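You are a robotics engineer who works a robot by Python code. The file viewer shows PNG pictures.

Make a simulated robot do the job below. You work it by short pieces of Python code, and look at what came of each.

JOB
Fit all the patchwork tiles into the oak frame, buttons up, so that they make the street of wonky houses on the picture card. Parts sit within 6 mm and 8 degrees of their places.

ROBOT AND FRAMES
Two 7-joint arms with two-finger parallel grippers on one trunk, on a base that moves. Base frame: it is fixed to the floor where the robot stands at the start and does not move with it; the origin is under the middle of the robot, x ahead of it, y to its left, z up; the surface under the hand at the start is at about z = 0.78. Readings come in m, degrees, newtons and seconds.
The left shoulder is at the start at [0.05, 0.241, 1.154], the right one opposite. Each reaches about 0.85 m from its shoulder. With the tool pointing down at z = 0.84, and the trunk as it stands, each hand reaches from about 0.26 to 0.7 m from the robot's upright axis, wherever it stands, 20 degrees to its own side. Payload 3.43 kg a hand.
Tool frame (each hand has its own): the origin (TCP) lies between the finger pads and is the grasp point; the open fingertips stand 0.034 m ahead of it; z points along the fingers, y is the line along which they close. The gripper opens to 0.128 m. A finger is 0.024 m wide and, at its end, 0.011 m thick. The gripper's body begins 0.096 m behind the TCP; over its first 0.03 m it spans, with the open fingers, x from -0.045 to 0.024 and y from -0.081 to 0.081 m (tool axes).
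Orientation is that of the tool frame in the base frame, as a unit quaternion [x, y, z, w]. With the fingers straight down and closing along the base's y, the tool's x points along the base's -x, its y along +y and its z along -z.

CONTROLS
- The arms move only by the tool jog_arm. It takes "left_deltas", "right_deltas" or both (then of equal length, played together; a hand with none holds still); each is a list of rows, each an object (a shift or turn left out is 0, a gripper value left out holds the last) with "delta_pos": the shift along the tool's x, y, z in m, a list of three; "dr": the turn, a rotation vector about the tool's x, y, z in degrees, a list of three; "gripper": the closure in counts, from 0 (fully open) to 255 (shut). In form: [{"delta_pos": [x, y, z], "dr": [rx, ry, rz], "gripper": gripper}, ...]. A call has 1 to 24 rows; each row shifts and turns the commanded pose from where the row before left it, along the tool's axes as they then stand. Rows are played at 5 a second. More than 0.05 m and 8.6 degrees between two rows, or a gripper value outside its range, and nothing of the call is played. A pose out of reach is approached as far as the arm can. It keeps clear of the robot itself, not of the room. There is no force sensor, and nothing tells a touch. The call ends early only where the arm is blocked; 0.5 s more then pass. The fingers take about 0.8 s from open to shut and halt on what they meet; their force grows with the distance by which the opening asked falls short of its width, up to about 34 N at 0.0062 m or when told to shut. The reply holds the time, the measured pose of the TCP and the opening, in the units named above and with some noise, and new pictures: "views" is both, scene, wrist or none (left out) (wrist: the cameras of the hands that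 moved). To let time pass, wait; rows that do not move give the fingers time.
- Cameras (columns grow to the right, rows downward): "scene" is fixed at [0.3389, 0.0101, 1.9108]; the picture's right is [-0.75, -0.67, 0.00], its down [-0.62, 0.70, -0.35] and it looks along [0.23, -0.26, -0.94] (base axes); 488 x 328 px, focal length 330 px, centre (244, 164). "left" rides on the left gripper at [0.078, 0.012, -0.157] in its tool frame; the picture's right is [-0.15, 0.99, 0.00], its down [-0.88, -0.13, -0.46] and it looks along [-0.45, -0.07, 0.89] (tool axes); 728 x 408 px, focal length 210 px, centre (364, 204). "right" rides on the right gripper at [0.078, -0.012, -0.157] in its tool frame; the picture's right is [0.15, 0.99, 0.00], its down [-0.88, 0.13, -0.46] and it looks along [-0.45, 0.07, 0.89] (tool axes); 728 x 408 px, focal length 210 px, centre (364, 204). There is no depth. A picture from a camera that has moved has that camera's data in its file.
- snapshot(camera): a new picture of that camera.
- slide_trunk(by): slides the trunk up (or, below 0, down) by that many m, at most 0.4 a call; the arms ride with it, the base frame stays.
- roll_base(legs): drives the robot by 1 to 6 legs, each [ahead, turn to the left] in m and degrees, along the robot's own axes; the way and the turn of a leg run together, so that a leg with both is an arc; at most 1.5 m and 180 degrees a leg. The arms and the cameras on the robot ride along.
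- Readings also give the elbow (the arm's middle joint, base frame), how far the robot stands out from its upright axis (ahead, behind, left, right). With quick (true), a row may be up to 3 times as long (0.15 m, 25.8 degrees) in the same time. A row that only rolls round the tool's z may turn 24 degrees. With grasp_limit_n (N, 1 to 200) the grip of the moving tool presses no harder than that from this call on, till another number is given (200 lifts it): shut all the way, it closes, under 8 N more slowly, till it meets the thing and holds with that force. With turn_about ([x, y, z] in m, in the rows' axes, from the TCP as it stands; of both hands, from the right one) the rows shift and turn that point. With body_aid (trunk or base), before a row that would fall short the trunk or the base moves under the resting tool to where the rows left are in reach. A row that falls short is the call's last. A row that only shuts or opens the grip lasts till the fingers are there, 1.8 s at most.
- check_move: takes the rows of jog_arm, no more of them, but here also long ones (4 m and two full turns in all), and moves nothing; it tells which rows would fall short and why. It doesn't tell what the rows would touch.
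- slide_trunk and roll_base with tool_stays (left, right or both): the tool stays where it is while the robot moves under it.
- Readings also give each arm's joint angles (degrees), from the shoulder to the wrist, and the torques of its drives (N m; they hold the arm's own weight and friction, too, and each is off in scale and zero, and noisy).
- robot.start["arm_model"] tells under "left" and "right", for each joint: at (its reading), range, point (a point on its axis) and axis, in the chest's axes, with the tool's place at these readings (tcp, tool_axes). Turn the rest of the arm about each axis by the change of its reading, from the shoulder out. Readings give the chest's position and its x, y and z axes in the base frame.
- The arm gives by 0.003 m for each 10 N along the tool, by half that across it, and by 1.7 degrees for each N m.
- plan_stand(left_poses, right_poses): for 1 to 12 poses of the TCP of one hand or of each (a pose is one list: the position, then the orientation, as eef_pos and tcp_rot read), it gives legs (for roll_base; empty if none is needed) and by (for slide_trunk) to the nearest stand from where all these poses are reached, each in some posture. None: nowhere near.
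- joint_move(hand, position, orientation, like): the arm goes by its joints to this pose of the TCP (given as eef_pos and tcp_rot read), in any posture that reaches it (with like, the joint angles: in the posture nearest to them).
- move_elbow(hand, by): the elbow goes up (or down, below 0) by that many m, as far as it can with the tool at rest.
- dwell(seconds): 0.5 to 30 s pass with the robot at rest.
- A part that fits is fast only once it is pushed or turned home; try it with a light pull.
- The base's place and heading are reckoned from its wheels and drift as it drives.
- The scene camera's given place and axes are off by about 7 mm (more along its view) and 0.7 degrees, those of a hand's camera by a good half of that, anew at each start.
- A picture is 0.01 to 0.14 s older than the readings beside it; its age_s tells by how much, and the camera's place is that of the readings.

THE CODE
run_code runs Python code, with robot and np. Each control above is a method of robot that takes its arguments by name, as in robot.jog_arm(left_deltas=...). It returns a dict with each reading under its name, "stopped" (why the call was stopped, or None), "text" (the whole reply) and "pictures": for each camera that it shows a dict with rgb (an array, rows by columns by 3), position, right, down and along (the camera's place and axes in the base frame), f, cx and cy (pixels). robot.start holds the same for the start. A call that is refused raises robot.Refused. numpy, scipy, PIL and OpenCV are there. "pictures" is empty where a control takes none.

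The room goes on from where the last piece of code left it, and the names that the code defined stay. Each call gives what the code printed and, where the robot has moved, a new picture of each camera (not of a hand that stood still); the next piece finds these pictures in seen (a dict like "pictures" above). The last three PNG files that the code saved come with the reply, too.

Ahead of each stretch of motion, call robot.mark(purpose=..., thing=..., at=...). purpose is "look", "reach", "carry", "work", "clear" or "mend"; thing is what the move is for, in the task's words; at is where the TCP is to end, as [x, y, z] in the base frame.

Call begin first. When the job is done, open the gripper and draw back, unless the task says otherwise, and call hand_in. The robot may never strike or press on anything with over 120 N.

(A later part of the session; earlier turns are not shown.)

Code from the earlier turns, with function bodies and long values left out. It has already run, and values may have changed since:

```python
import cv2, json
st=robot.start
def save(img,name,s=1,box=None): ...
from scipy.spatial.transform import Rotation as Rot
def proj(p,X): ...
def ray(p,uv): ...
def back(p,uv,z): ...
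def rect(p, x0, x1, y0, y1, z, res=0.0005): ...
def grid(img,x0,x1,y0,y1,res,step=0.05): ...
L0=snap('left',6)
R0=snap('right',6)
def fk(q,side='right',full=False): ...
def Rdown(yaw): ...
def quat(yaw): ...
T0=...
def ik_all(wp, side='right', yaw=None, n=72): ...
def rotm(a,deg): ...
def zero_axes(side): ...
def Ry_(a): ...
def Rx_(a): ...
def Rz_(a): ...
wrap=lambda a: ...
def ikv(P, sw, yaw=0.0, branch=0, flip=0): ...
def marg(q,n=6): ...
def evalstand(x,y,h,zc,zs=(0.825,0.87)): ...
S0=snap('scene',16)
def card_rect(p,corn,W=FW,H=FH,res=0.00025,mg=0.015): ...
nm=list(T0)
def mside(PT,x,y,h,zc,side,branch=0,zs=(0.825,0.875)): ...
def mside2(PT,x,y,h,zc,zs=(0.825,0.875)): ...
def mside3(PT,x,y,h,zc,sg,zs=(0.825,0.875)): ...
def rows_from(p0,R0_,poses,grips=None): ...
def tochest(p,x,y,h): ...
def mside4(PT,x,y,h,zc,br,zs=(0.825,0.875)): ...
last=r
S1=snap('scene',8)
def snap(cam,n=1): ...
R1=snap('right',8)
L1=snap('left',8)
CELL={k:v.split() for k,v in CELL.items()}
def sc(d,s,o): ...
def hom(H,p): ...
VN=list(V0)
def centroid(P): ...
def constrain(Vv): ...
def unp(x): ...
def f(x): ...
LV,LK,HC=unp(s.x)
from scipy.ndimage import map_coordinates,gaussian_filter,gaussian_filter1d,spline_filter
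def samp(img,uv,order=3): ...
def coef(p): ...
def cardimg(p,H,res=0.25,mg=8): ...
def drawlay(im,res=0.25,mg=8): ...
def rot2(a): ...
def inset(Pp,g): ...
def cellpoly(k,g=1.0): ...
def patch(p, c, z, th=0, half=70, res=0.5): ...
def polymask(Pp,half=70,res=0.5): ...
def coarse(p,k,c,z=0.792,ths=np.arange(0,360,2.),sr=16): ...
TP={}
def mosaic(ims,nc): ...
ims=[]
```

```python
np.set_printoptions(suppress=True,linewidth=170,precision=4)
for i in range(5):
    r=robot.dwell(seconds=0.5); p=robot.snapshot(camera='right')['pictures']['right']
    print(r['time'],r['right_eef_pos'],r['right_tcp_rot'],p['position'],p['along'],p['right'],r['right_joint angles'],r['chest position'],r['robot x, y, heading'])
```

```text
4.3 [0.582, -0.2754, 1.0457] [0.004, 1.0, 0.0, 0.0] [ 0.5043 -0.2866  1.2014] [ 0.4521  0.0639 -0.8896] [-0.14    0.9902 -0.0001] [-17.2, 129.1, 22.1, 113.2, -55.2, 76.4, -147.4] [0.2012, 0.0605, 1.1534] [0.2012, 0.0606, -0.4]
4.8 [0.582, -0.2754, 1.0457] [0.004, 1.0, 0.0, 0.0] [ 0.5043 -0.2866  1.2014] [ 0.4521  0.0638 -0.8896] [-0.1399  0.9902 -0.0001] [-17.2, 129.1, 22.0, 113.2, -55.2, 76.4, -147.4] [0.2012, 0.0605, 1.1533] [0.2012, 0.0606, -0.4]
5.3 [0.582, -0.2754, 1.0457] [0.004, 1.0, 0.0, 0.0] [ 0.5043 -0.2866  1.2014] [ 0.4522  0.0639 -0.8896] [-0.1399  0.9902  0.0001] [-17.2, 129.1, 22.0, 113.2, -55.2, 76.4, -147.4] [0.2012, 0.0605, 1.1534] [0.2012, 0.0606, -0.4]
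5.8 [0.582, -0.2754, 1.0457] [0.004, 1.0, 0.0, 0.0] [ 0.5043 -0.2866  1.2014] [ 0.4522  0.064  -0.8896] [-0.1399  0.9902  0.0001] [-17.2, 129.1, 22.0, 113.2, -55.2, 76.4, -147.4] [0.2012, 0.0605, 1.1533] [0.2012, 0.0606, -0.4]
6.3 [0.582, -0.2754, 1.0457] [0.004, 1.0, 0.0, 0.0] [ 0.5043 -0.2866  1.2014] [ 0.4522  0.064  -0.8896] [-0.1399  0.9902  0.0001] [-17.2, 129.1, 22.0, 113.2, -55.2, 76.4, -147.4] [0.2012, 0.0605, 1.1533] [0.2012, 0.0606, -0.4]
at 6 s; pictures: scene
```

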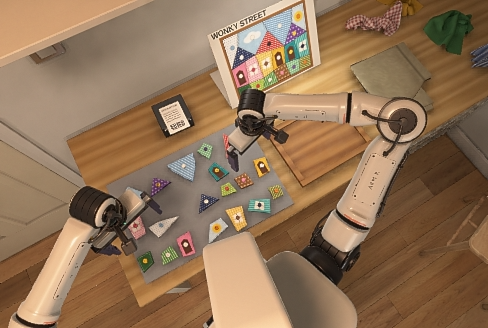

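```python
R1b=snap('right',6); L1b=snap('left',6); rd1=r
g=lambda p,b:np.float32(p['rgb'][b[1]:b[3],b[0]:b[2]].mean(-1))
print(cv2.phaseCorrelate(g(R1,(300,30,428,158)),g(R1b,(300,30,428,158))),np.abs(R1['rgb']-R1b['rgb']).mean())
src=r'''
PAR={}; PRI={}; VIEWS=[]; BLK=[]
def par(n,v,s):
    PAR[n]=np.array(v,float); PRI[n]=(np.array(v,float),np.broadcast_to(np.array(s,float),np.shape(v)).copy())
def expm(r):
    t=np.sqrt(r@r)
    K=np.array([[0,-r[2],r[1]],[r[2],0,-r[0]],[-r[1],r[0],0]])
    return np.eye(3)+K+K@K/2 if t<1e-5 else np.eye(3)+np.sin(t)/t*K+(1-np.cos(t))/t/t*K@K
D2R=np.pi/180
def camRT(v,P):
    R=v['R']; t=v['pos']
    if v['cam']!='scene':
        e=P['v%d'%v['id']]; dR=expm(e[3:]*D2R); t=t+e[:3]/1000; R=dR@R
        s=P['st%d'%v['stand']]; Rs=expm(np.array([0,0,s[2]*D2R])); c=STC[v['stand']]
        t=Rs@(t-c)+c+np.array([s[0],s[1],0])/1000; R=Rs@R
    m=P['m_'+v['cam']]
    return t+R@m[:3]/1000,R@expm(m[3:]*D2R)
def vdeps(v): return ['m_'+v['cam'],'k_'+v['cam']]+([] if v['cam']=='scene' else ['v%d'%v['id'],'st%d'%v['stand']])
def vproj(v,P,X,ct=None):
    t,R=ct if ct is not None else camRT(v,P); d=(np.asarray(X)-t)@R; n=d[...,:2]/d[...,2:]; k=P['k_'+v['cam']]
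    return n*(1+k[0]+k[1]*(n*n).sum(-1,keepdims=True))*v['f']+v['c']+k[2:4]
def vback(v,P,uv,z):
    t,R=camRT(v,P); k=P['k_'+v['cam']]; n0=(np.asarray(uv,float)-v['c']-k[2:4])/v['f']; n=n0
    for i in range(4): n=n0/(1+k[0]+k[1]*(n*n).sum(-1,keepdims=True))
    d=np.concatenate([n,np.ones(n.shape[:-1]+(1,))],-1)@R.T
    return t+d*((z-t[2])/d[...,2:])
def vert(n,P):
    v=P['V_'+n].copy()
    if n[0]=='B': v[1]=0
    if n[0]=='T': v[1]=216
    if n[1]=='0': v[0]=0
    if n in('B6','G6','E6','T4'): v[0]=288
    if n in MID:
        a,b=[vert0(m,P) for m in MID[n]]; v[1]=a[1]+(v[0]-a[0])/(b[0]-a[0])*(b[1]-a[1])
    return v
vert0=vert
MID=dict(E1=('E0','E2'),E3=('E2','E4'),E5=('E4','E6'))
def lscale(P): return P['LS']/[288,216]
def tpoly(k,P,g=None):
    return inset(np.array([vert(n,P) for n in CELL[k]])*lscale(P),P['gap'][0] if g is None else g)-P['K_'+k]*lscale(P)
def tdeps(k): return sorted(set(['V_'+n for n in CELL[k]]+['V_'+m for n in CELL[k] if n in MID for m in MID[n]]))+['K_'+k,'LS','gap','tdim']
def lift(xy,z): return np.concatenate([xy,np.full((len(xy),1),z)],1)
ANG=np.arange(16)*np.pi/8; CIRC=np.stack([np.cos(ANG),np.sin(ANG)],1)
def tlocal(k,P):
    # mm, origin under the knob at the tile's underside: top verts, bottom verts, knob top centre, knob foot
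    Pp=tpoly(k,P); th,kh,kr=P['tdim']
    return np.vstack([lift(Pp,th),lift(Pp,0),[[0,0,th+kh],[0,0,th]]])
def place3(X,T,z):
    return np.concatenate([X[:,:2]@rot2(T[2]).T+T[:2],X[:,2:]+z],1)/1000
def geom(o,P):
    if o[0] in 'TF' and o[1]=='_': return place3(tlocal(o[2:],P),P[o],P['zmat'][0] if o[0]=='T' else P['fz'][1])
    if o=='mat':
        w,h=P['matsz']/2; return place3(lift(np.array([[-w,-h],[w,-h],[w,h],[-w,h]]),0),P['matT'],P['zmat'][0])
    if o=='frame':
        w,h=P['fsz'][:2]/2; r=P['fsz'][2]; q=np.array([[-1,-1],[1,-1],[1,1],[-1,1]]); zt,zf,zb=P['fz']
        return place3(np.vstack([lift(q*[w,h],zt),lift(q*[w+r,h+r],zt),lift(q*[w,h],zf),lift(q*[w+r,h+r],zb)]),P['fT'],0)
def odeps(o):
    if o[:2]=='T_': return tdeps(o[2:])+[o,'zmat']
    if o[:2]=='F_': return tdeps(o[2:])+[o,'fz']
    return dict(mat=['matsz','matT','zmat'],frame=['fsz','fT','fz'])[o]
def addview(p,cam,stand,sp=0.9,sr=0.06,pos=None):
    v=dict(id=len(VIEWS),cam=cam,stand=stand,pos=np.array(p['position'] if pos is None else pos),R=np.stack([p['right'],p['down'],p['along']],1),f=p['f'],c=np.array([p['cx'],p['cy']]),rgb=p['rgb'].astype(np.float32))
    u,s,vt=np.linalg.svd(v['R']); v['R']=u@vt
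    VIEWS.append(v)
    if cam!='scene': par('v%d'%v['id'],np.zeros(6),[sp]*3+[sr]*3)
    return v
def obsres(b,uv):
    a=uv[b['ia']]
    if b['kind']=='pt': return ((a-b['uv'])/b['s'][:,None]).ravel()
    e=uv[b['ib']]-a; d=b['uv']-a
    return (e[:,0]*d[:,1]-e[:,1]*d[:,0])/np.hypot(e[:,0],e[:,1])/b['s']
def solve(blocks,free=None,it=5,extra=(),c=2.0,verbose=True,P=None):
    P=PAR if P is None else P
    use=set()
    for b in blocks: use|=set(vdeps(b['v'])+odeps(b['o']))
    for d,f in extra: use|=set(d)
    names=sorted(n for n in use if free is None or (free(n) if callable(free) else n in free)); off={}; N=0
    for n in names: off[n]=N; N+=len(P[n])
    step={n:np.minimum(PRI[n][1],1.0)*1e-3 for n in names}
    for _ in range(it):
        Hh=np.zeros((N,N)); gg=np.zeros(N); cost=0; nres=0; GC={}; VC={}
        def pert(ns,fn):
            out=[]
            for n in ns:
                if n not in off: continue
                o=P[n]
                for i in range(len(o)):
                    w=o.copy(); w[i]+=step[n][i]; P[n]=w; out.append((off[n]+i,step[n][i],fn(n)))
                P[n]=o
            return out
        def acc(r,cols,J,rob=True):
            w=1/(1+(r/c)**2) if rob else np.ones_like(r)
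            if len(cols):
                J=np.array(J); Hh[np.ix_(cols,cols)]+=(J*w)@J.T; gg[cols]+=(J*w)@r
            return (w*r*r).sum()
        for b in blocks:
            v=b['v']; o=b['o']
            if o not in GC: GC[o]=(geom(o,P),pert(odeps(o),lambda n:geom(o,P)))
            hand=o[:2]=='H_'; key=(v['id'],hand); cf=camTool if hand else camRT
            if key not in VC: VC[key]=(cf(v,P),pert(vdeps(v),lambda n:(cf(v,P),{'k_'+v['cam']:P['k_'+v['cam']]})))
            X,dX=GC[o]; ct,dC=VC[key]; r=obsres(b,vproj(v,P,X,ct)); b['r']=r; cols=[];J=[]
            for j,s,X2 in dX: cols.append(j); J.append((obsres(b,vproj(v,P,X2,ct))-r)/s)
            for j,s,(c2,P2) in dC: cols.append(j); J.append((obsres(b,vproj(v,P2,X,c2))-r)/s)
            cost+=acc(r,cols,J); nres+=len(r)
        for d,f in extra:
            r=f(P); q=pert(d,lambda n:f(P)); acc(r,[a[0] for a in q],[(a[2]-r)/a[1] for a in q],False)
        for n in names:
            m,s=PRI[n]; i=np.arange(off[n],off[n]+len(m)); Hh[i,i]+=1/s**2; gg[i]+=(P[n]-m)/s**2
        sc_=1/np.sqrt(np.diag(Hh)); Hs_=Hh*sc_*sc_[:,None]; dx=-sc_*np.linalg.solve(Hs_,gg*sc_)
        for n in names: P[n]=P[n]+dx[off[n]:off[n]+len(P[n])]
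    sd=sc_*np.sqrt(np.diag(np.linalg.inv(Hs_))); SD={n:sd[off[n]:off[n]+len(P[n])] for n in names}
    if verbose: print('rms',round(float(np.sqrt(cost/max(nres,1))),3),'n',nres,'N',N,'last step',round(float(np.abs(dx).max()),4))
    return SD
def show(SD,*ns):
    for n in ns: print(n,np.round(PAR[n],3),'+-',np.round(SD[n],3) if n in SD else None)
'''
open('lib1.py','w').write(src); exec(src)
STC={0:np.zeros(3),1:np.array([0.2,0.06,0])}
par('st0',[0,0,0],[6,6,0.5]); par('st1',[0,0,0],1e-3)
par('m_scene',np.zeros(6),[7,7,14,.6,.6,.6])
for c in('left','right'): par('m_'+c,np.zeros(6),[3,3,4,.35,.35,.35])
for c in('scene','left','right'): par('k_'+c,np.zeros(4),[1e-5,1e-5,1e-3,1e-3])
for n in VN: par('V_'+n,LV[n],0.45)
for k in nm: par('K_'+k,LK[k],0.3)
par('LS',[288,216],8); par('gap',[1.0],1); par('tdim',[8,12,7],[4,5,2]); par('zmat',[782],8)
par('matsz',[560,380],30); par('matT',[660,-120,-107.8],[30,30,3]); par('fsz',[290,218,18],[15,15,4]); par('fT',[485,-570,-107.8],[30,30,3]); par('fz',[794,785,780],8)
vS0=addview(S0,'scene',0); vR0=addview(R0,'right',0); vL0=addview(L0,'left',0); vR1=addview(R1b,'right',1); vL1=addview(L1b,'left',1); vS1=addview(S1,'scene',1)
cR1=dict(olive=[(290,178),(390,250),(320,392),(218,295),(302,277)],tealwin=[(540,195),(627,430),(522,480),(410,300),(530,354)],yelwin=[(770,348),(862,393),(715,620),(618,517),(744,474)],sun=[(850,510),(1065,566),(892,661),(803,613),(912,592)],yeldoor=[(158,481),(277,533),(168,677),(70,605),(165,580)],brown=[(362,545),(466,615),(417,724),(312,672),(390,646)],lime=[(510,637),(614,720),(543,783),(473,742),(538,726)],tealdoor=[(395,795),(517,828),(467,944),(382,943),(440,888)],red=[(103,866),(297,877),(133,1021),(174,933)],mint=[(383,987),(380,1088),(287,1089),(275,1021),(331,1055)],bstripe=[(616,980),(612,1130),(590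,1182),(414,1104),(467,1050),(543,1102)],white=[(915,909),(1128,928),(1078,1026),(1010,996),(1040,971)])
cL1=dict(purple=[(897,823),(1059,821),(979,909),(974,863)],cloud=[(1107,812),(1261,843),(1262,893),(1140,953),(1072,865),(1166,882)],navy=[(644,522),(836,528),(749,637),(733,571)],pinkwin=[(1212,654),(1293,657),(1275,816),(1173,794),(1238,739)],pinkdoor=[(1004,286),(1098,324),(1070,480),(958,468),(1027,394)],gstripe=[(1124,352),(1250,376),(1211,467),(1127,467),(1177,417)],dgreen=[(1289,445),(1388,430),(1360,550),(1264,536),(1329,495)])
PB=[]
def ptb(v,o,idx,uv,s): PB.append(dict(v=v,o=o,kind='pt',ia=np.array(idx),uv=np.array(uv,float),s=np.full(len(idx),s)))
for cc,v,s_,o_ in((cR1,vR1,5,(300,20)),(cL1,vL1,4.5,(105,20))):
    for k,c in cc.items():
        uv=(np.array(c)/s_+o_); Q=vback(v,PAR,uv[:-1][::-1],0.792)[:,:2]*1000; Pp=tpoly(k,PAR); n=len(Pp); rr=[]
        for sft in range(n):
            A_=np.roll(Pp,-sft,0); za=(A_-A_.mean(0))@[1,1j]; zq=(Q-Q.mean(0))@[1,1j]; w=(za.conj()@zq)/(za.conj()@za)
            rr.append((np.sqrt(np.mean(np.abs(zq-w*za)**2)),sft,np.degrees(np.angle(w)),abs(w)))
        rr.sort(); e,sft,th,sca=rr[0]; xy=Q.mean(0)-rot2(th)@Pp.mean(0); par('T_'+k,[*xy,th],[40,40,20])
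        print(k,np.round(PAR['T_'+k],1),'err %.2f next %.2f scale %.3f'%(e,rr[1][0],sca))
        ptb(v,'T_'+k,list((np.arange(n)+sft)%n),uv[:-1][::-1],0.7)
```

```text
((0.31907449674128685, -0.07479603051059769), 0.9947664211504161) 2.3407037
olive [ 476.  -296.2  157. ] err 1.08 next 3.31 scale 1.027
tealwin [ 486.4 -217.1  126.6] err 0.45 next 7.21 scale 0.992
yelwin [ 512.3 -133.6 -114.3] err 0.72 next 11.85 scale 0.998
sun [541.9 -59.  174.4] err 0.77 next 22.41 scale 0.980
yeldoor [ 576.5 -334.8 -113.1] err 1.21 next 6.15 scale 0.978
brown [ 589.  -247.7 -115.8] err 0.76 next 2.69 scale 0.975
lime [ 612.2 -184.4   67.1] err 1.00 next 8.70 scale 1.012
tealdoor [ 686.  -209.4  -91.9] err 1.11 next 10.47 scale 0.998
red [ 723.  -319.4  150.2] err 0.79 next 16.71 scale 1.014
mint [ 777.8 -242.4   15.5] err 0.35 next 8.18 scale 1.018
bstripe [ 789.1 -140.6 -109.2] err 1.21 next 20.64 scale 1.002
white [690.4  62.3   2.1] err 0.82 next 28.25 scale 1.006
purple [ 798.   -31.1 -106.5] err 1.09 next 12.30 scale 1.031
cloud [828.6  72.6  67.9] err 0.99 next 16.67 scale 1.009
navy [ 628.  -103.4 -108.4] err 0.92 next 13.27 scale 1.027
pinkwin [750.  120.8  72.8] err 0.26 next 9.58 scale 1.035
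pinkdoor [ 575.7   49.2 -112.5] err 0.99 next 6.99 scale 1.015
gstripe [ 594.8  111.  -109.4] err 1.65 next 8.61 scale 0.999
dgreen [638.  174.6 163. ] err 0.43 next 6.65 scale 1.014
at 6 s; pictures: none, as the robot has not moved
```

```python
def kn(v,d,s_,o_,sg):
    for k,p in d.items(): ptb(v,'T_'+k,[2*len(CELL[k])],[np.array(p)/s_+o_],sg)
kn(vR1,{**{k:c[-1] for k,c in cR1.items()},'navy':(729,806),'pinkdoor':(1145,733),'gstripe':(1268,799),'dgreen':(1350,909),'pinkwin':(1103,1104)},5,(300,20),0.3)
kn(vL1,dict(olive=(133,252),tealwin=(331,249),yelwin=(555,288),sun=(753,339),pinkdoor=(1027,394),gstripe=(1177,417),dgreen=(1329,495),yeldoor=(202,522),brown=(391,521),lime=(547,549),navy=(733,571),tealdoor=(562,707),red=(402,799),mint=(582,868),white=(1100,634),pinkwin=(1238,739),purple=(974,863),cloud=(1166,882)),4.5,(105,20),0.4)
kn(vR0,dict(olive=(1175,660),tealwin=(1352,708),yeldoor=(1053,852),brown=(1235,895),lime=(1352,946)),5,(140,60),0.3)
kn(vS0,dict(cloud=(180,501),purple=(314,423),bstripe=(444,329),mint=(553,245),red=(675,219),tealdoor=(610,351),yeldoor=(835,327),brown=(743,399),lime=(660,442),olive=(906,453),navy=(556,507),tealwin=(822,525),yelwin=(714,588),sun=(609,638),white=(331,626),pinkwin=(202,628),gstripe=(364,774),dgreen=(250,804)),5,(95,100),0.3)
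kn(vL0,dict(olive=(652,225),tealwin=(758,225),sun=(981,264),pinkdoor=(1125,294),gstripe=(1206,304),dgreen=(1286,341),yeldoor=(661,347),navy=(954,372),white=(1152,401),pinkwin=(1224,450)),3,(0,100),0.5)
def pp_(v,o,d,s_,o_,sg): ptb(v,o,list(d),np.array(list(d.values()))/s_+o_,sg)
pp_(vL1,'mat',{1:(40,45),0:(1426,346),3:(1239,1021),2:(274,873)},4.5,(105,20),0.6)
pp_(vR1,'mat',{1:(300,2),0:(1490,797)},5,(300,20),0.6)
pp_(vR0,'mat',{1:(1177,464)},5,(140,60),0.5)
pp_(vS0,'mat',{3:(55,428),2:(738,95),1:(995,520),0:(260,920)},5,(95,100),0.5)
pp_(vL0,'mat',{1:(609,122)},3,(0,100),0.7)
pp_(vR1,'frame',{4:(1272,108),7:(1066,843),6:(108,453),0:(1186,150),3:(1025,780),2:(172,415)},5,(60,0),0.4)
pp_(vR0,'frame',{5:(90,64),4:(1004,485),7:(802,950),6:(66,687),1:(151,152),0:(935,512),3:(774,905),2:(121,671)},5,(140,60),0.4)
pp_(vS0,'frame',{7:(860,160)},5,(95,100),0.5)
SD=solve(PB,it=6)
show(SD,'m_right','m_left','m_scene','st0','LS','gap','tdim','zmat','fz','fsz','fT','matsz','matT','v1','v3','v4')
```

```text
rms 0.587 n 340 N 234 last step 0.0152
m_right [ 0.41  -1.137  0.072  0.198  0.144  0.247] +- [2.46  2.285 2.681 0.152 0.139 0.201]
m_left [-0.505  0.253  2.093 -0.338  0.222  0.002] +- [2.507 2.286 2.701 0.153 0.17  0.202]
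m_scene [ -1.609  -2.49  -15.448  -0.146  -0.551  -0.279] +- [5.129 5.154 6.262 0.254 0.257 0.223]
st0 [-2.158 -1.662  0.246] +- [1.785 1.63  0.103]
LS [285.785 214.519] +- [4.323 2.95 ]
gap [1.022] +- [0.358]
tdim [12.52   8.202  7.   ] +- [1.098 0.567 2.   ]
zmat [783.334] +- [3.756]
fz [797.342 785.    780.   ] +- [3.713 8.    8.   ]
fsz [283.921 211.11   19.951] +- [2.397 1.766 0.33 ]
fT [ 486.228 -563.856 -107.248] +- [2.991 4.157 0.236]
matsz [562.616 381.042] +- [4.089 2.989]
matT [ 673.382 -103.528 -109.497] +- [2.698 2.4   0.228]
v1 [-0.555  0.078  0.048 -0.006  0.034  0.002] +- [0.818 0.816 0.733 0.055 0.057 0.057]
v3 [ 0.461 -0.058 -0.097  0.012 -0.028 -0.007] +- [0.814 0.809 0.719 0.055 0.057 0.057]
v4 [-0.443  0.063 -0.794  0.015  0.016 -0.017] +- [0.814 0.813 0.771 0.056 0.057 0.057]
at 6 s; pictures: none, as the robot has not moved
```

```python
src2=r'''
def orth(M):
    u,s,vt=np.linalg.svd(M); return u@vt
MNT={'right':(np.array([0.078,-0.012,-0.157]),orth(np.array([[0.1468,0.9892,0.],[-0.8804,0.1306,-0.456],[-0.451,0.0669,0.890]]).T)),
     'left':(np.array([0.078,0.012,-0.157]),orth(np.array([[-0.1468,0.9892,0.],[-0.8804,-0.1306,-0.456],[-0.451,-0.0669,0.890]]).T))}
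def camTool(v,P):
    t,R=MNT[v['cam']]; m=P['m_'+v['cam']]; return t+m[:3]/1000,R@expm(m[3:]*D2R)
def toolRT(v,P):
    e=P['v%d'%v['id']]; t=v['tp']+e[:3]/1000; R=expm(e[3:]*D2R)@v['tR']
    s=P['st%d'%v['stand']]; Rs=expm(np.array([0,0,s[2]*D2R])); c=STC[v['stand']]
    return Rs@(t-c)+c+np.array([s[0],s[1],0])/1000,Rs@R
def camRT(v,P):
    if v['cam']=='scene':
        m=P['m_scene']; return v['pos']+v['R']@m[:3]/1000,v['R']@expm(m[3:]*D2R)
    t,R=toolRT(v,P); tc,Rc=camTool(v,P); return t+R@tc,R@Rc
def settool(v,rd):
    t,R=MNT[v['cam']]; v['tR']=v['R']@R.T; v['tp_cam']=v['pos']-v['tR']@t; v['rd']={k:x for k,x in rd.items() if k not in('pictures','arm_model')}
    v['tp_eef']=np.array(rd[v['cam']+'_eef_pos']); v['w']=rd[v['cam']+'_width']
    pq,Rq=fk(rd[v['cam']+'_joint angles'],v['cam']); C=np.array(rd['chest axes']).T
    v['tp_fk']=np.array(rd['chest position'])+C@pq; v['R_fk']=orth(C@Rq)
    v['tp']=(v['tp_cam']+v['tp_eef'])/2
_geom0=geom; _odeps0=odeps
def hand3(X,Hh):
    # tile local (mm) -> tool axes (m); Hh: x,y,z of the tile origin in the tool, turn, two tilts
    Rr=np.diag([-1.,1,-1])@expm(np.array([Hh[4],Hh[5],0])*D2R)@expm(np.array([0,0,Hh[3]*D2R]))
    return (X@Rr.T+Hh[:3])/1000
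def geom(o,P):
    if o[:5]=='H_tip':
        w=float(o[5:])/2; a,z,dy=P['tip']; return np.array([[a,-w-dy,z],[-a,-w-dy,z],[a,w+dy,z],[-a,w+dy,z]])/1000
    if o[:2]=='H_': return hand3(tlocal(o[2:].split('#')[0],P),P[o])
    if o[:2] in('T_','F_'): return place3(tlocal(o[2:].split('#')[0],P),P[o],P['zmat'][0] if o[0]=='T' else P['fz'][1])
    return _geom0(o,P)
def odeps(o):
    if o[:5]=='H_tip': return ['tip']
    if o[:2] in('T_','F_','H_'): return tdeps(o[2:].split('#')[0])+[o]+dict(T=['zmat'],F=['fz'],H=[])[o[0]]
    return _odeps0(o)
'''
open('lib2.py','w').write(src2); exec(src2)
for v,rd in((vR0,st),(vL0,st),(vR1,rd1),(vL1,rd1)):
    settool(v,rd); print(v['cam'],(v['tp_cam']-v['tp_fk'])*1000,(v['tp_eef']-v['tp_fk'])*1000,Rot.from_matrix(v['tR']@v['R_fk'].T).as_rotvec(degrees=True))
PAR['m_right'][:3]=0; PAR['m_left'][:3]=0
par('tip',[12,34,0],[0.7,0.3,0.3])
SD=solve(PB,it=4)
for v in(vR1,vL1): print(vproj(v,PAR,geom('H_tip128.1',PAR),camTool(v,PAR)))
save(R0['rgb'],'a.png',8,(255,150,455,240)); save(R1b['rgb'],'b.png',8,(255,150,455,240)); save(L1b['rgb'],'c.png',8,(265,145,465,235))
```

```text
right [1.5249 0.0519 0.1852] [ 1.8017  0.7535 -0.0339] [ 0.0276 -0.0196 -0.0309]
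left [ 1.8837  0.9317 -1.7347] [-0.0785  0.3412 -0.309 ] [0.032  0.0217 0.0166]
right [-0.6084 -0.1354 -0.5757] [-1.1203 -0.4299  0.6567] [0.0011 0.0147 0.1037]
left [ 2.3941  0.081  -0.9158] [ 0.6335  0.7666 -0.4416] [-0.0129 -0.0905 -0.0017]
rms 0.587 n 340 N 234 last step 0.048
[[297.2538 168.4655]
 [297.206  191.8092]
 [429.9956 186.6406]
 [423.333  208.1184]]
[[295.5018 182.5975]
 [302.4433 204.4447]
 [429.7465 163.6882]
 [429.7841 187.4133]]
at 6 s; pictures: a.png, b.png, c.png
```

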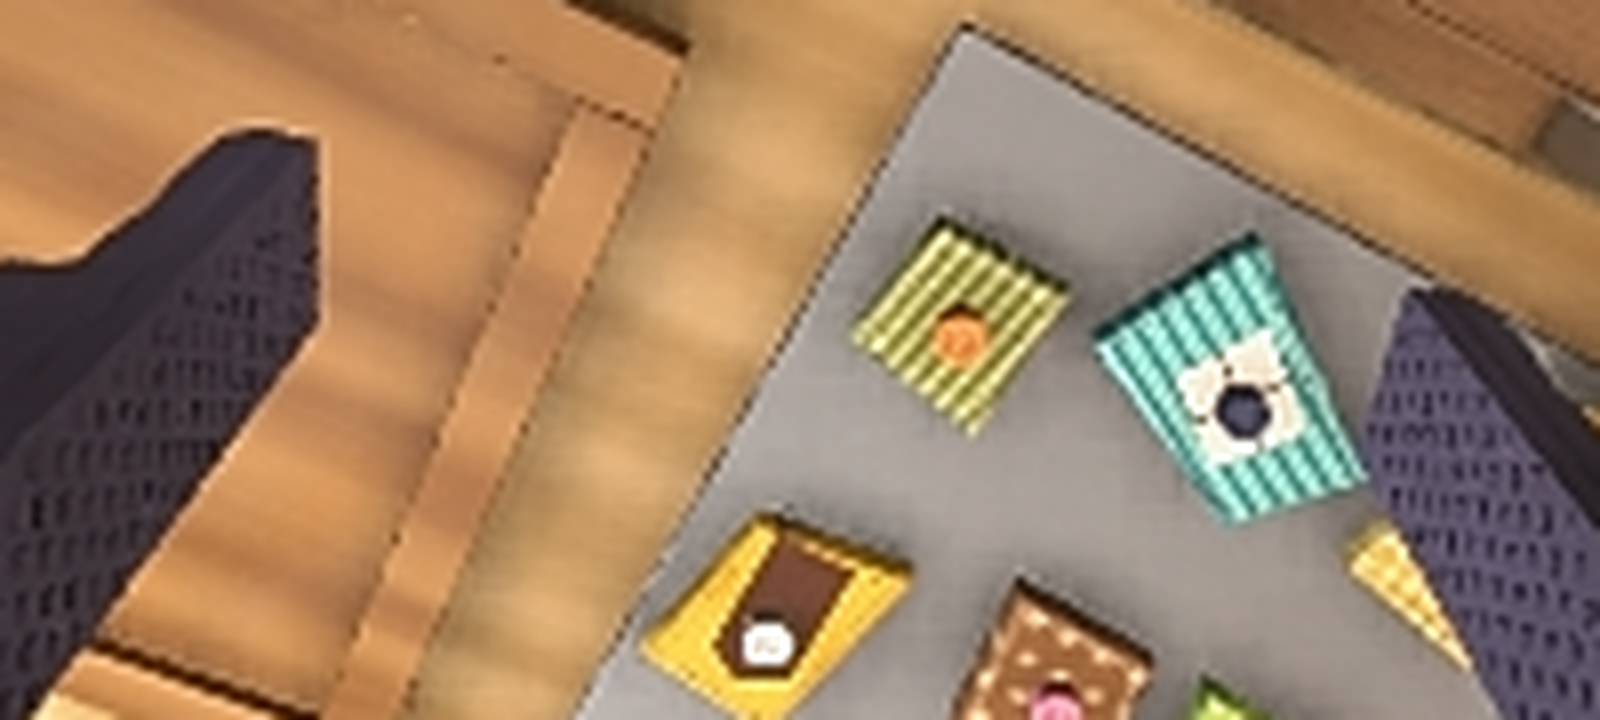

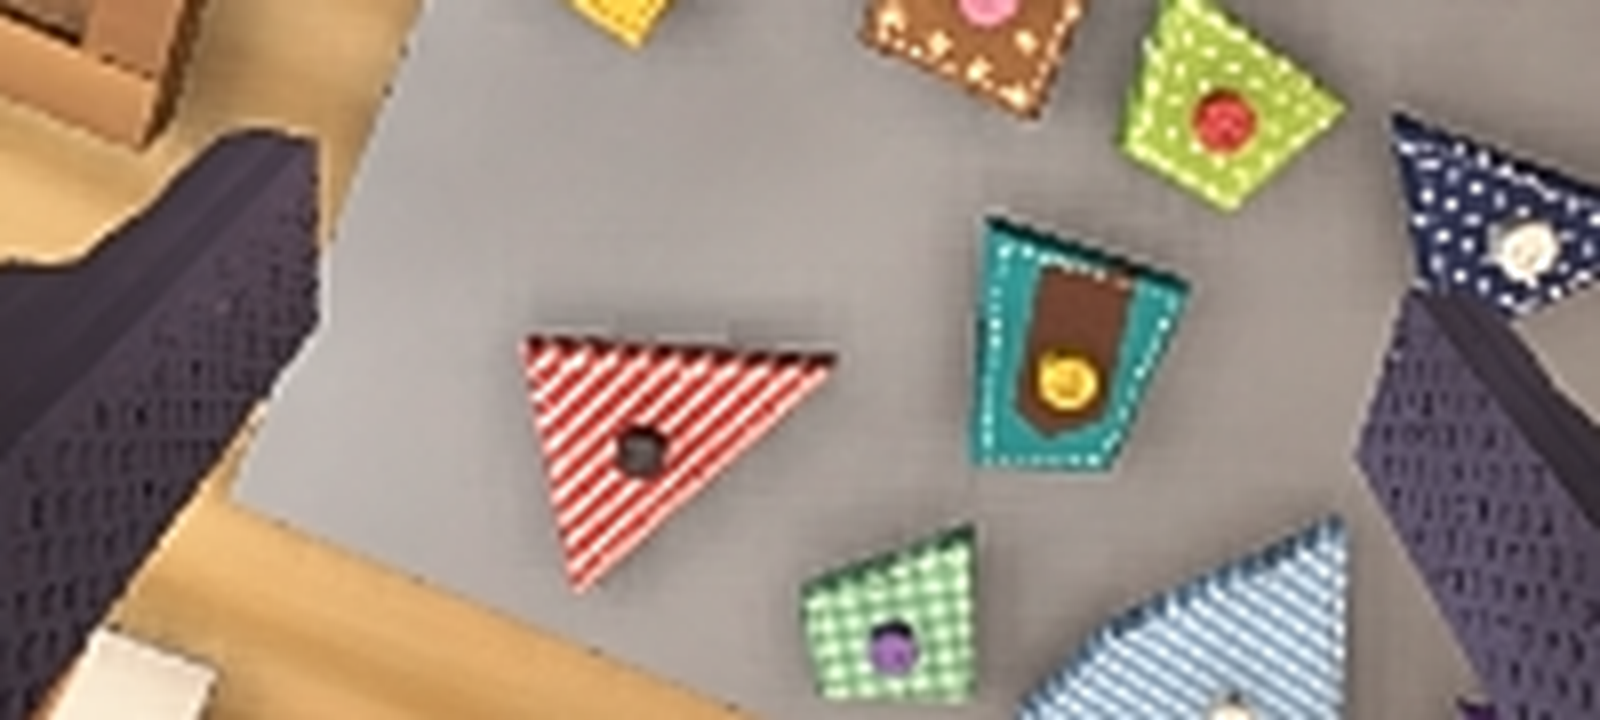

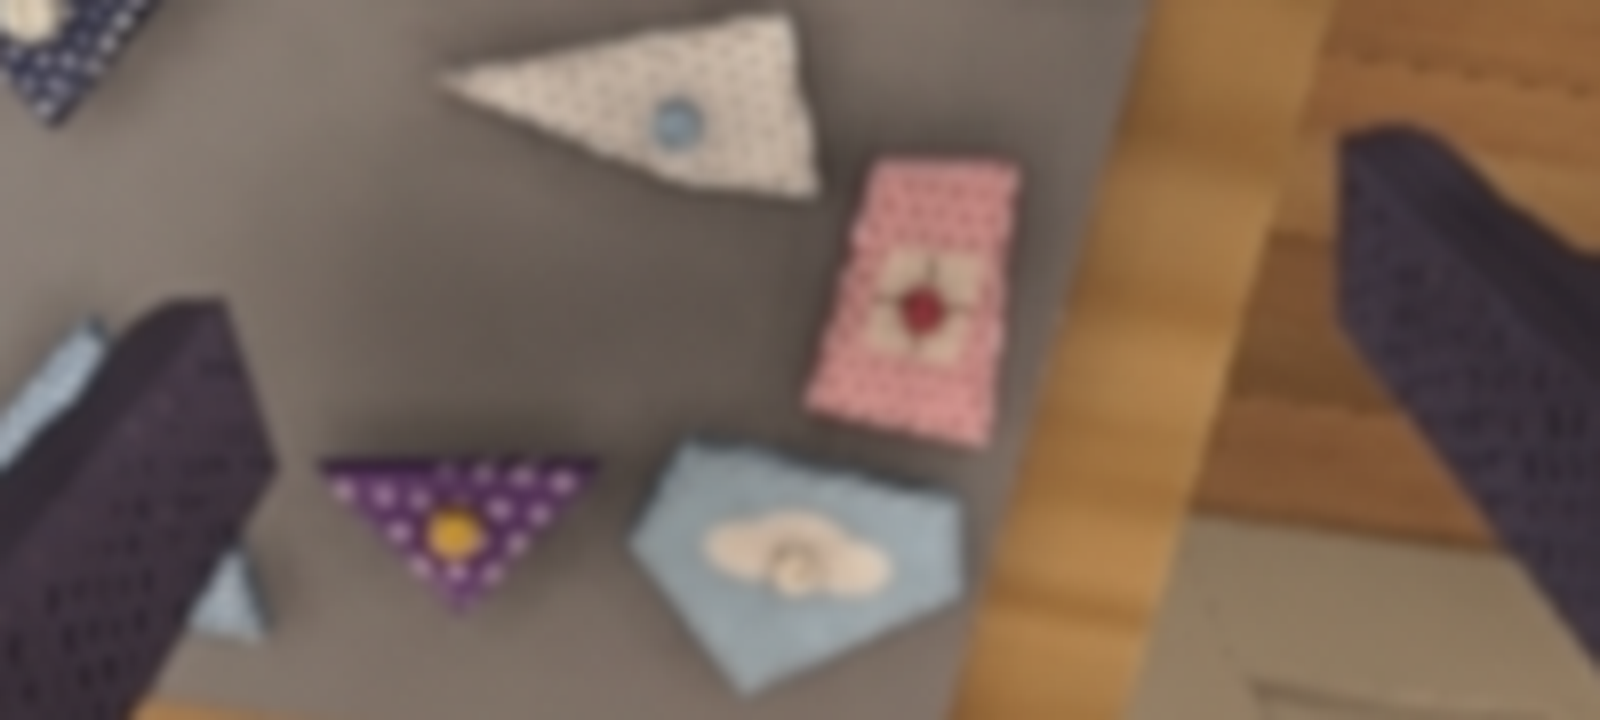

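```python
par('tip',[12,34,1.0],[0.7,0.5,2.0])
pp_(vR1,'H_tip128.1',{0:(318,142),1:(320,322),2:(1408,288),3:(1354,458)},8,(255,150),0.35)
pp_(vL1,'H_tip128.1',{0:(225,298),1:(280,468),2:(1339,135),3:(1338,322)},8,(265,145),0.45)
pp_(vR1,'mat',{2:(232,497)},8,(255,150),0.4)
SD=solve(PB,it=4); show(SD,'m_right','m_left','tip','zmat','tdim','LS','fsz','fz','fT')
def target(k,P=None):
    P=PAR if P is None else P
    a=(P['K_'+k]-[144,108])*lscale(P); return np.array([*(P['fT'][:2]+rot2(P['fT'][2])@a),P['fT'][2]])
sws=np.arange(20,111,5.)
def bestq(xy,stand,z=0.85,yaw=0):
    Pc=np.array([*tochest(xy,*stand[:3]),z-stand[3]]); q,D,E=ikv(Pc,sws,yaw)
    m=np.minimum(marg(q),88-q[:,1]); i=m.argmax(); ok=m>2
    return q[i],sws[i],m[i],(q[ok,6].min(),q[ok,6].max()) if ok.any() else None
ORDER='olive tealwin mint tealdoor purple sun brown yeldoor bstripe red gstripe yelwin lime navy white pinkdoor dgreen pinkwin cloud'.split()
FQ={}
for k in ORDER:
    s_=(0.27,0.06,-0.4,1.19) if k in('dgreen','pinkwin','cloud') else (0.201,0.06,-0.4,1.154)
    a=bestq(PAR['T_'+k][:2]/1000,s_,yaw=-180); b=bestq(target(k)[:2]/1000,s_,yaw=-180); FQ[k]=(a[0][6],b[0][6])
    print('%9s'%k,'turn %4d'%wrap(target(k)[2]-PAR['T_'+k][2]),np.round(a[0]),a[1],round(a[2]),'|',np.round(b[0]),b[1],round(b[2]),np.round(b[3]))
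```

```text
rms 0.579 n 358 N 237 last step 0.0075
m_right [ 0.964  1.29  -0.149  0.215  0.066  0.323] +- [0.985 0.47  2.133 0.14  0.107 0.099]
m_left [-2.893 -0.416  2.495 -0.348  0.128  0.096] +- [0.973 0.591 2.114 0.139 0.136 0.104]
tip [11.712 34.013  1.922] +- [0.189 0.497 0.737]
zmat [784.552] +- [2.54]
tdim [12.576  8.17   7.   ] +- [1.068 0.562 2.   ]
LS [285.427 214.244] +- [4.165 2.794]
fsz [283.529 210.714  19.92 ] +- [1.587 1.184 0.305]
fz [798.882 785.    780.   ] +- [2.59 8.   8.  ]
fT [ 485.66  -562.522 -107.353] +- [1.493 1.897 0.141]
    olive turn   95 [  -6.   70.   -1.  130. -110.   97.   37.] 105.0 14 | [ -47.   63.   62.   73. -111.   95.  -41.] 110.0 19 [-41. -39.]
  tealwin turn  126 [ 106.   68. -126.  132. -100.   71.   64.] 75.0 12 | [ -29.   71.   44.   62. -111.   94.  -40.] 110.0 17 [-57. -38.]
     mint turn -122 [  91.   34. -107.   59.  -81.   76.   24.] 75.0 39 | [ -48.   60.   61.   84. -111.   97.  -32.] 110.0 18 [-32. -30.]
 tealdoor turn  -15 [  90.   46. -104.   88.  -89.   77.   42.] 80.0 38 | [ -33.   68.   47.   74. -111.   96.  -31.] 110.0 19 [-50. -28.]
   purple turn    0 [ 84.   3. -92.  39. -92.  84.  36.] 90.0 26 | [  -1.   74.   16.   56. -111.   93.  -37.] 110.0 14 [-37. -35.]
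      sun turn   78 [ 101.   29. -117.  116.  -91.   67.   85.] 70.0 28 | [  49.   72.  -33.   31. -111.   89.  -47.] 110.0 16 [-50. -46.]
    brown turn    8 [ 101.   61. -117.  110.  -91.   71.   48.] 75.0 27 | [ -47.   58.   59.   94. -111.   98.  -23.] 110.0 17 [-23. -21.]
  yeldoor turn    5 [  32.   68.  -34.  107. -108.   96.   28.] 105.0 19 | [ -40.   69.   47.   84. -107.   94.  -21.] 105.0 19 [-42. -19.]
  bstripe turn    2 [  90.   21. -107.   55.  -80.   77.   33.] 75.0 38 | [  22.   73.   -9.   56. -111.   93.  -30.] 110.0 15 [-30. -28.]
      red turn  102 [  93.   50. -109.   72.  -83.   75.   21.] 75.0 38 | [  -7.   71.   19.   76. -111.   96.  -19.] 110.0 17 [-19. -16.]
  gstripe turn    2 [ 80.   0. -92.  82. -99.  87.  82.] 95.0 23 | [ -47.   57.   56.  104. -111.   99.  -14.] 110.0 16 [-14. -12.]
   yelwin turn    7 [ 109.   43. -128.  127.  -93.   62.   80.] 65.0 17 | [ -38.   68.   44.   93. -107.   95.  -12.] 105.0 20 [-33. -10.]
     lime turn -174 [  92.   51. -106.  106.  -93.   76.   56.] 80.0 37 | [ -50.   60.   54.  112. -108.   96.   -3.] 105.0 16 [-21.  -2.]
     navy turn    1 [  91.   35. -105.   99.  -91.   76.   64.] 80.0 39 | [   1.   69.    7.   92. -111.   98.   -1.] 110.0 17 [-1.  3.]
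    white turn -109 [ 81.   5. -89.  68. -99.  86.  64.] 95.0 28 | [  23.   68.  -16.   85. -111.   97.    1.] 110.0 18 [1. 4.]
 pinkdoor turn    5 [  87.   11. -100.   96.  -94.   80.   85.] 85.0 34 | [ -26.   70.   28.  107. -108.   96.    6.] 105.0 18 [5. 9.]
   dgreen turn   89 [  71.  -11.  -89.   73. -109.   89.   84.] 105.0 12 | [ -51.   44.   51.  123. -118.   97.   -5.] 110.0 15 [-5. -1.]
  pinkwin turn  179 [  75.   -7.  -88.   57. -104.   85.   64.] 100.0 16 | [ -43.   53.   48.  107. -115.   96.  -11.] 110.0 19 [-21.  -6.]
    cloud turn -175 [ 79.  -9. -90.  36. -98.  82.  45.] 95.0 14 | [ -16.   66.   23.   85. -114.   93.  -14.] 110.0 22 [-14. -10.]
at 6 s; pictures: none, as the robot has not moved
```

```python
import itertools
from scipy.optimize import lsq_linear
def planyaw(order,y0=None,lim=135):
    best=None; D0=[float(wrap(target(k)[2]-PAR['T_'+k][2])) for k in order]; amb=[i for i,d in enumerate(D0) if abs(d)>165]
    for fl in itertools.product((0,1),repeat=len(amb)):
        D=list(D0)
        for i,f_ in zip(amb,fl):
            if f_: D[i]-=360*np.sign(D[i])
        lo=[max(FQ[k][0]-180-lim,FQ[k][1]-180-d-lim) for k,d in zip(order,D)]; hi=[min(FQ[k][0]-180+lim,FQ[k][1]-180-d+lim) for k,d in zip(order,D)]
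        if any(l>=h for l,h in zip(lo,hi)): continue
        n=len(order); M=np.zeros((n,n)); b=np.zeros(n); M[0,0]=1 if y0 is not None else 1e-3; b[0]=y0 if y0 is not None else 0
        for i in range(1,n): M[i,i]=1; M[i,i-1]=-1; b[i]=D[i-1]
        s=lsq_linear(M,b,bounds=(lo,hi)); c=s.cost+10*np.abs(D).sum()
        if best is None or c<best[0]: best=(c,s.x,D)
    return {k:(float(y),float(y+d)) for k,y,d in zip(order,best[1],best[2])}
YAW=planyaw(ORDER); print({k:np.round(v).tolist() for k,v in YAW.items()})
def smooth(t): t=np.clip(t,0,1); return t*t*(3-2*t)
pL=np.array(rd1['left_eef_pos']); RL=Rot.from_quat(rd1['left_tcp_rot']).as_matrix(); gL=np.array([0.49,0.47,1.097])
poses=[(pL+(gL-pL)*smooth((i+1)/13),RL) for i in range(13)]
rows=rows_from(pL,RL,poses); print(robot.check_move(left_deltas=rows)['text'])
robot.mark(purpose='clear',thing='idle left hand, out of the way of the tiles',at=gL.tolist())
r=robot.jog_arm(left_deltas=rows); print(r['text'])
```

```text
{'olive': [-278.0, -182.0], 'tealwin': [-212.0, -85.0], 'mint': [-87.0, -209.0], 'tealdoor': [-211.0, -226.0], 'purple': [-228.0, -228.0], 'sun': [-230.0, -152.0], 'brown': [-160.0, -151.0], 'yeldoor': [-159.0, -153.0], 'bstripe': [-161.0, -159.0], 'red': [-167.0, -64.0], 'gstripe': [-65.0, -63.0], 'yelwin': [-64.0, -57.0], 'lime': [-30.0, -204.0], 'navy': [-176.0, -175.0], 'white': [-148.0, -257.0], 'pinkdoor': [-230.0, -224.0], 'dgreen': [-209.0, -120.0], 'pinkwin': [-105.0, -285.0], 'cloud': [-270.0, -85.0]}
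left hand would fall short: row 12, 13 (row 12: joint 1, 6 at its end (1 is at the shoulder); short by 0.012 m and 0.0 degrees; another posture of the arm reaches the last pose; with body_aid the robot looks for a place from which the rows are in reach)
time: 9.5
left_eef_pos: [0.4968, 0.4514, 1.0957]
left_tcp_rot: [0.004, 1.0, -0.001, 0.0]
left_width: 0.1281
left_joint angles: [169.7, 84.2, -135.9, 120.7, -66.0, 115.0, -141.0]
left_joint torques: [5.18, -6.39, 6.99, -1.59, -0.04, -0.11, 0.07]
left_elbow: [0.2779, 0.6092, 1.1961]
left hand out of reach, approached as far as the arm can: row 12 (row 12: joint 1, 6 at its end (1 is at the shoulder); short by 0.011 m and 0.0 degrees)
right_eef_pos: [0.5821, -0.2756, 1.0458]
right_tcp_rot: [0.004, 1.0, 0.0, 0.0]
right_width: 0.1281
right_joint angles: [-17.4, 129.1, 21.9, 113.4, -55.4, 76.2, -147.3]
right_joint torques: [7.93, 6.78, 4.46, -3.0, -0.04, -0.12, -0.03]
right_elbow: [0.3252, -0.4193, 1.3422]
left joints allow a turn about the tool's z of: [30.0, -310.0]
trunk travel left (down, up): [-0.325, 0.076]
robot x, y, heading: [0.2012, 0.0606, -0.4]
stands out: [0.431, 0.28, 0.612, 0.552]
chest position: [0.2021, 0.0593, 1.1566]
chest axes: [[1.0, -0.0078, 0.0], [0.0078, 1.0, 0.0001], [0.0, -0.0001, 1.0]]
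at 9 s; pictures: scene, left
```

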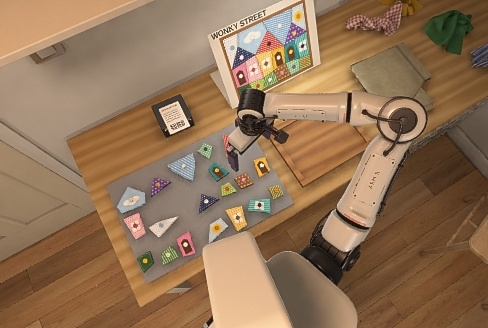

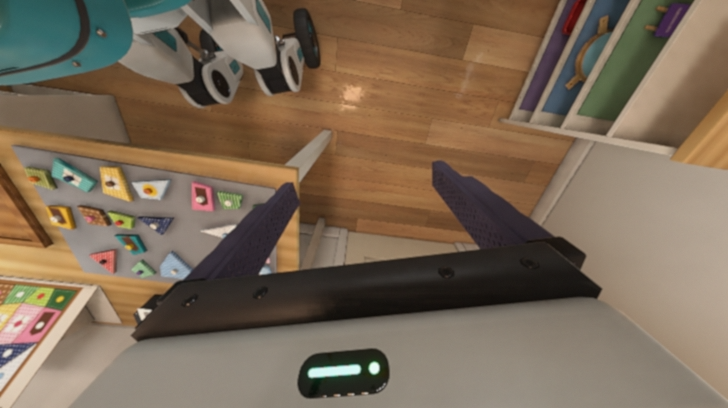

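```python
L2=snap('left',4); vL2=addview(L2,'left',1); settool(vL2,r)
stand=(0.201,0.06,-0.4,1.155)
for xy,z in((PAR['T_olive'][:2]/1000,0.93),(PAR['T_olive'][:2]/1000,0.84),(target('olive')[:2]/1000,0.84)):
    Pc=np.array([*tochest(xy,*stand[:3]),z-stand[3]])
    for sw in(50,60,65,70,75,80,85,90,100):
        print(z,sw,np.round(ikv(Pc,sw,-230,0)[0]),np.round(ikv(Pc,sw,-230,1)[0]))
```

```text
0.93 50 [173.  53. 171. 131. -70.  55.  84.] [ -7. 127.  -9. 131. -70.  55.  84.]
0.93 60 [175.  62. 173. 131. -75.  64.  87.] [ -5. 118.  -7. 131. -75.  64.  87.]
0.93 65 [176.  67. 175. 131. -78.  68.  89.] [ -4. 113.  -5. 131. -78.  68.  89.]
0.93 70 [177.  71. 176. 131. -80.  73.  90.] [ -3. 109.  -4. 131. -80.  73.  90.]
0.93 75 [178.  75. 177. 131. -82.  77.  90.] [ -2. 105.  -3. 131. -82.  77.  90.]
0.93 80 [179.  80. 179. 131. -84.  82.  91.] [ -1. 100.  -1. 131. -84.  82.  91.]
0.93 85 [ 179.   84. -179.  131.  -86.   86.   91.] [ -1.  96.   1. 131. -86.  86.  91.]
0.93 90 [ 171.   89. -169.  131.  -88.   91.   92.] [ -9.  91.  11. 131. -88.  91.  92.]
0.93 100 [  6.  82.   0. 131. -91. 100.  92.] [-174.   98. -180.  131.  -91.  100.   92.]
0.84 50 [148.  62. 178. 129. -92.  47.  98.] [-32. 118.  -2. 129. -92.  47.  98.]
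0.84 60 [ 148.   70. -177.  129.  -96.   56.   97.] [-32. 110.   3. 129. -96.  56.  97.]
0.84 65 [ 147.   75. -174.  129.  -98.   61.   96.] [-33. 105.   6. 129. -98.  61.  96.]
0.84 70 [ 144.   79. -169.  129.  -99.   65.   95.] [-36. 101.  11. 129. -99.  65.  95.]
0.84 75 [ 135.   84. -158.  129. -101.   70.   95.] [ -45.   96.   22.  129. -101.   70.   95.]
0.84 80 [  99.   87. -119.  129. -103.   74.   94.] [ -81.   93.   61.  129. -103.   74.   94.]
0.84 85 [  22.   86.  -40.  129. -104.   79.   93.] [-158.   94.  140.  129. -104.   79.   93.]
0.84 90 [   2.   82.  -17.  129. -106.   83.   91.] [-178.   98.  163.  129. -106.   83.   91.]
0.84 100 [  -6.   73.   -5.  129. -110.   92.   88.] [ 174.  107.  175.  129. -110.   92.   88.]
0.84 50 [-138.   71.   98.   73.  -62.   59.    7.] [ 42. 109. -82.  73. -62.  59.   7.]
0.84 60 [-120.   72.   88.   73.  -71.   65.   10.] [ 60. 108. -92.  73. -71.  65.  10.]
0.84 65 [-111.   71.   84.   73.  -75.   68.   11.] [ 69. 109. -96.  73. -75.  68.  11.]
0.84 70 [-102.   71.   79.   73.  -79.   71.   11.] [  78.  109. -101.   73.  -79.   71.   11.]
0.84 75 [-93.  70.  75.  73. -84.  74.  12.] [  87.  110. -105.   73.  -84.   74.   12.]
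0.84 80 [-85.  69.  72.  73. -88.  77.  12.] [  95.  111. -108.   73.  -88.   77.   12.]
0.84 85 [-77.  68.  69.  73. -92.  80.  12.] [ 103.  112. -111.   73.  -92.   80.   12.]
0.84 90 [-70.  67.  66.  73. -96.  83.  12.] [ 110.  113. -114.   73.  -96.   83.   12.]
0.84 100 [ -57.   65.   62.   73. -104.   89.   11.] [ 123.  115. -118.   73. -104.   89.   11.]
at 9 s; pictures: none, as the robot has not moved
```

```python
src3=r'''
def trap(n,ramp):
    # n steps of progress 0..1, eased over `ramp` steps at each end
    t=np.arange(n)+0.5; w=np.minimum(1,np.minimum(t,n-t)/max(ramp,1e-6)); w=np.sin(w*np.pi/2); return np.cumsum(w)/w.sum()
def yawof(R,near): 
    y=np.degrees(np.arctan2(-R[1,0]-R[0,1],-R[0,0]+R[1,1])); return near+wrap(y-near)
def mkpath(p0,R0,y0,p1,y1,zc=None,up=0,down=0,nmin=5,dmax=0.046,amax=8.3):
    p0=np.array(p0,float); p1=np.array(p1,float); tilt=Rot.from_matrix(R0@Rdown(y0).T).as_rotvec()
    for n in range(nmin,60):
      for rf in((0.4,0.3) if n+up+down<22 else (0.4,0.3,0.2,0.12)):
        s=np.concatenate([np.zeros(up),trap(n,n*rf),np.ones(down)]); N=len(s)
        sy=np.concatenate([np.zeros(up),trap(n,min(n*rf,2.5)),np.ones(down)])
        if zc is None: z=p0[2]+(p1[2]-p0[2])*trap(N,N*0.4)
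        else:
            nu=min(up+2,N//2); nd=min(down+3,N-nu); z=np.full(N,zc); z[:nu]=p0[2]+(zc-p0[2])*trap(nu,1.0); z[N-nd:]=zc+(p1[2]-zc)*trap(nd,1.5)
        Pp=np.column_stack([p0[:2]+s[:,None]*(p1[:2]-p0[:2]),z]); yy=y0+sy*(y1-y0)
        if np.linalg.norm(np.diff(np.vstack([p0,Pp]),axis=0),axis=1).max()<=dmax and np.abs(np.diff(np.r_[y0,yy])).max()<=amax:
            return [(Pp[i],Rot.from_rotvec(tilt*(1-s[i])).as_matrix()@Rdown(yy[i])) for i in range(N)]
def gcount(w): return int(round(255*(1-w/128.)))
LOG=[]
def play(rows,check=True,**kw):
    global last
    if check:
        c=robot.check_move(right_deltas=rows)
        if 'every row is in reach' not in c['text']: raise RuntimeError(c['text'])
    last=robot.jog_arm(right_deltas=rows,**kw); LOG.append({k:x for k,x in last.items() if k!='pictures'})
    print('t',last['time'],'stopped',last['stopped'],'eef',last['right_eef_pos'],'w',last['right_width'],'q',last['right_joint angles'],'elbow',last['right_elbow'],'chest',last['chest position'])
    for l in last['text'].split('\n'):
        if 'reach' in l or 'block' in l or 'short' in l: print('!!',l)
    return last
'''
open('lib3.py','w').write(src3); exec(src3)
p0=np.array([0.5825,-0.275,1.0455]); R0c=Rdown(-0.42); YW=-0.42
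goal=np.array([0.525,-0.287,0.935]); ps_=mkpath(p0,R0c,YW,goal,-90)
gr=[int(gcount(66)*t) for t in trap(len(ps_),2)]
robot.mark(purpose='reach',thing='olive striped tile',at=goal.tolist())
play(rows_from(p0,R0c,ps_,gr)); YW=-90; CMD=goal.copy()
R2=snap('right',5); vR2=addview(R2,'right',1); settool(vR2,last); print(len(ps_),vR2['tp_cam'],vR2['tp_fk'],yawof(vR2['tR'],YW),vR2['tR'][:,2])
save(R2['rgb'],'a.png',2.2)
```

```text
t 12.7 stopped None eef [0.5275, -0.2871, 0.9351] w 0.0711 q [-14.5, 131.4, -0.5, 129.5, -65.4, 52.8, -53.9] elbow [0.3168, -0.416, 1.3485] chest [0.2005, 0.0609, 1.1534]
13 [ 0.5267 -0.287   0.9342] [ 0.5251 -0.2854  0.9358] -90.27511828804029 [-0.0015 -0.0006 -1.    ]
at 13 s; pictures: scene, right, a.png
```

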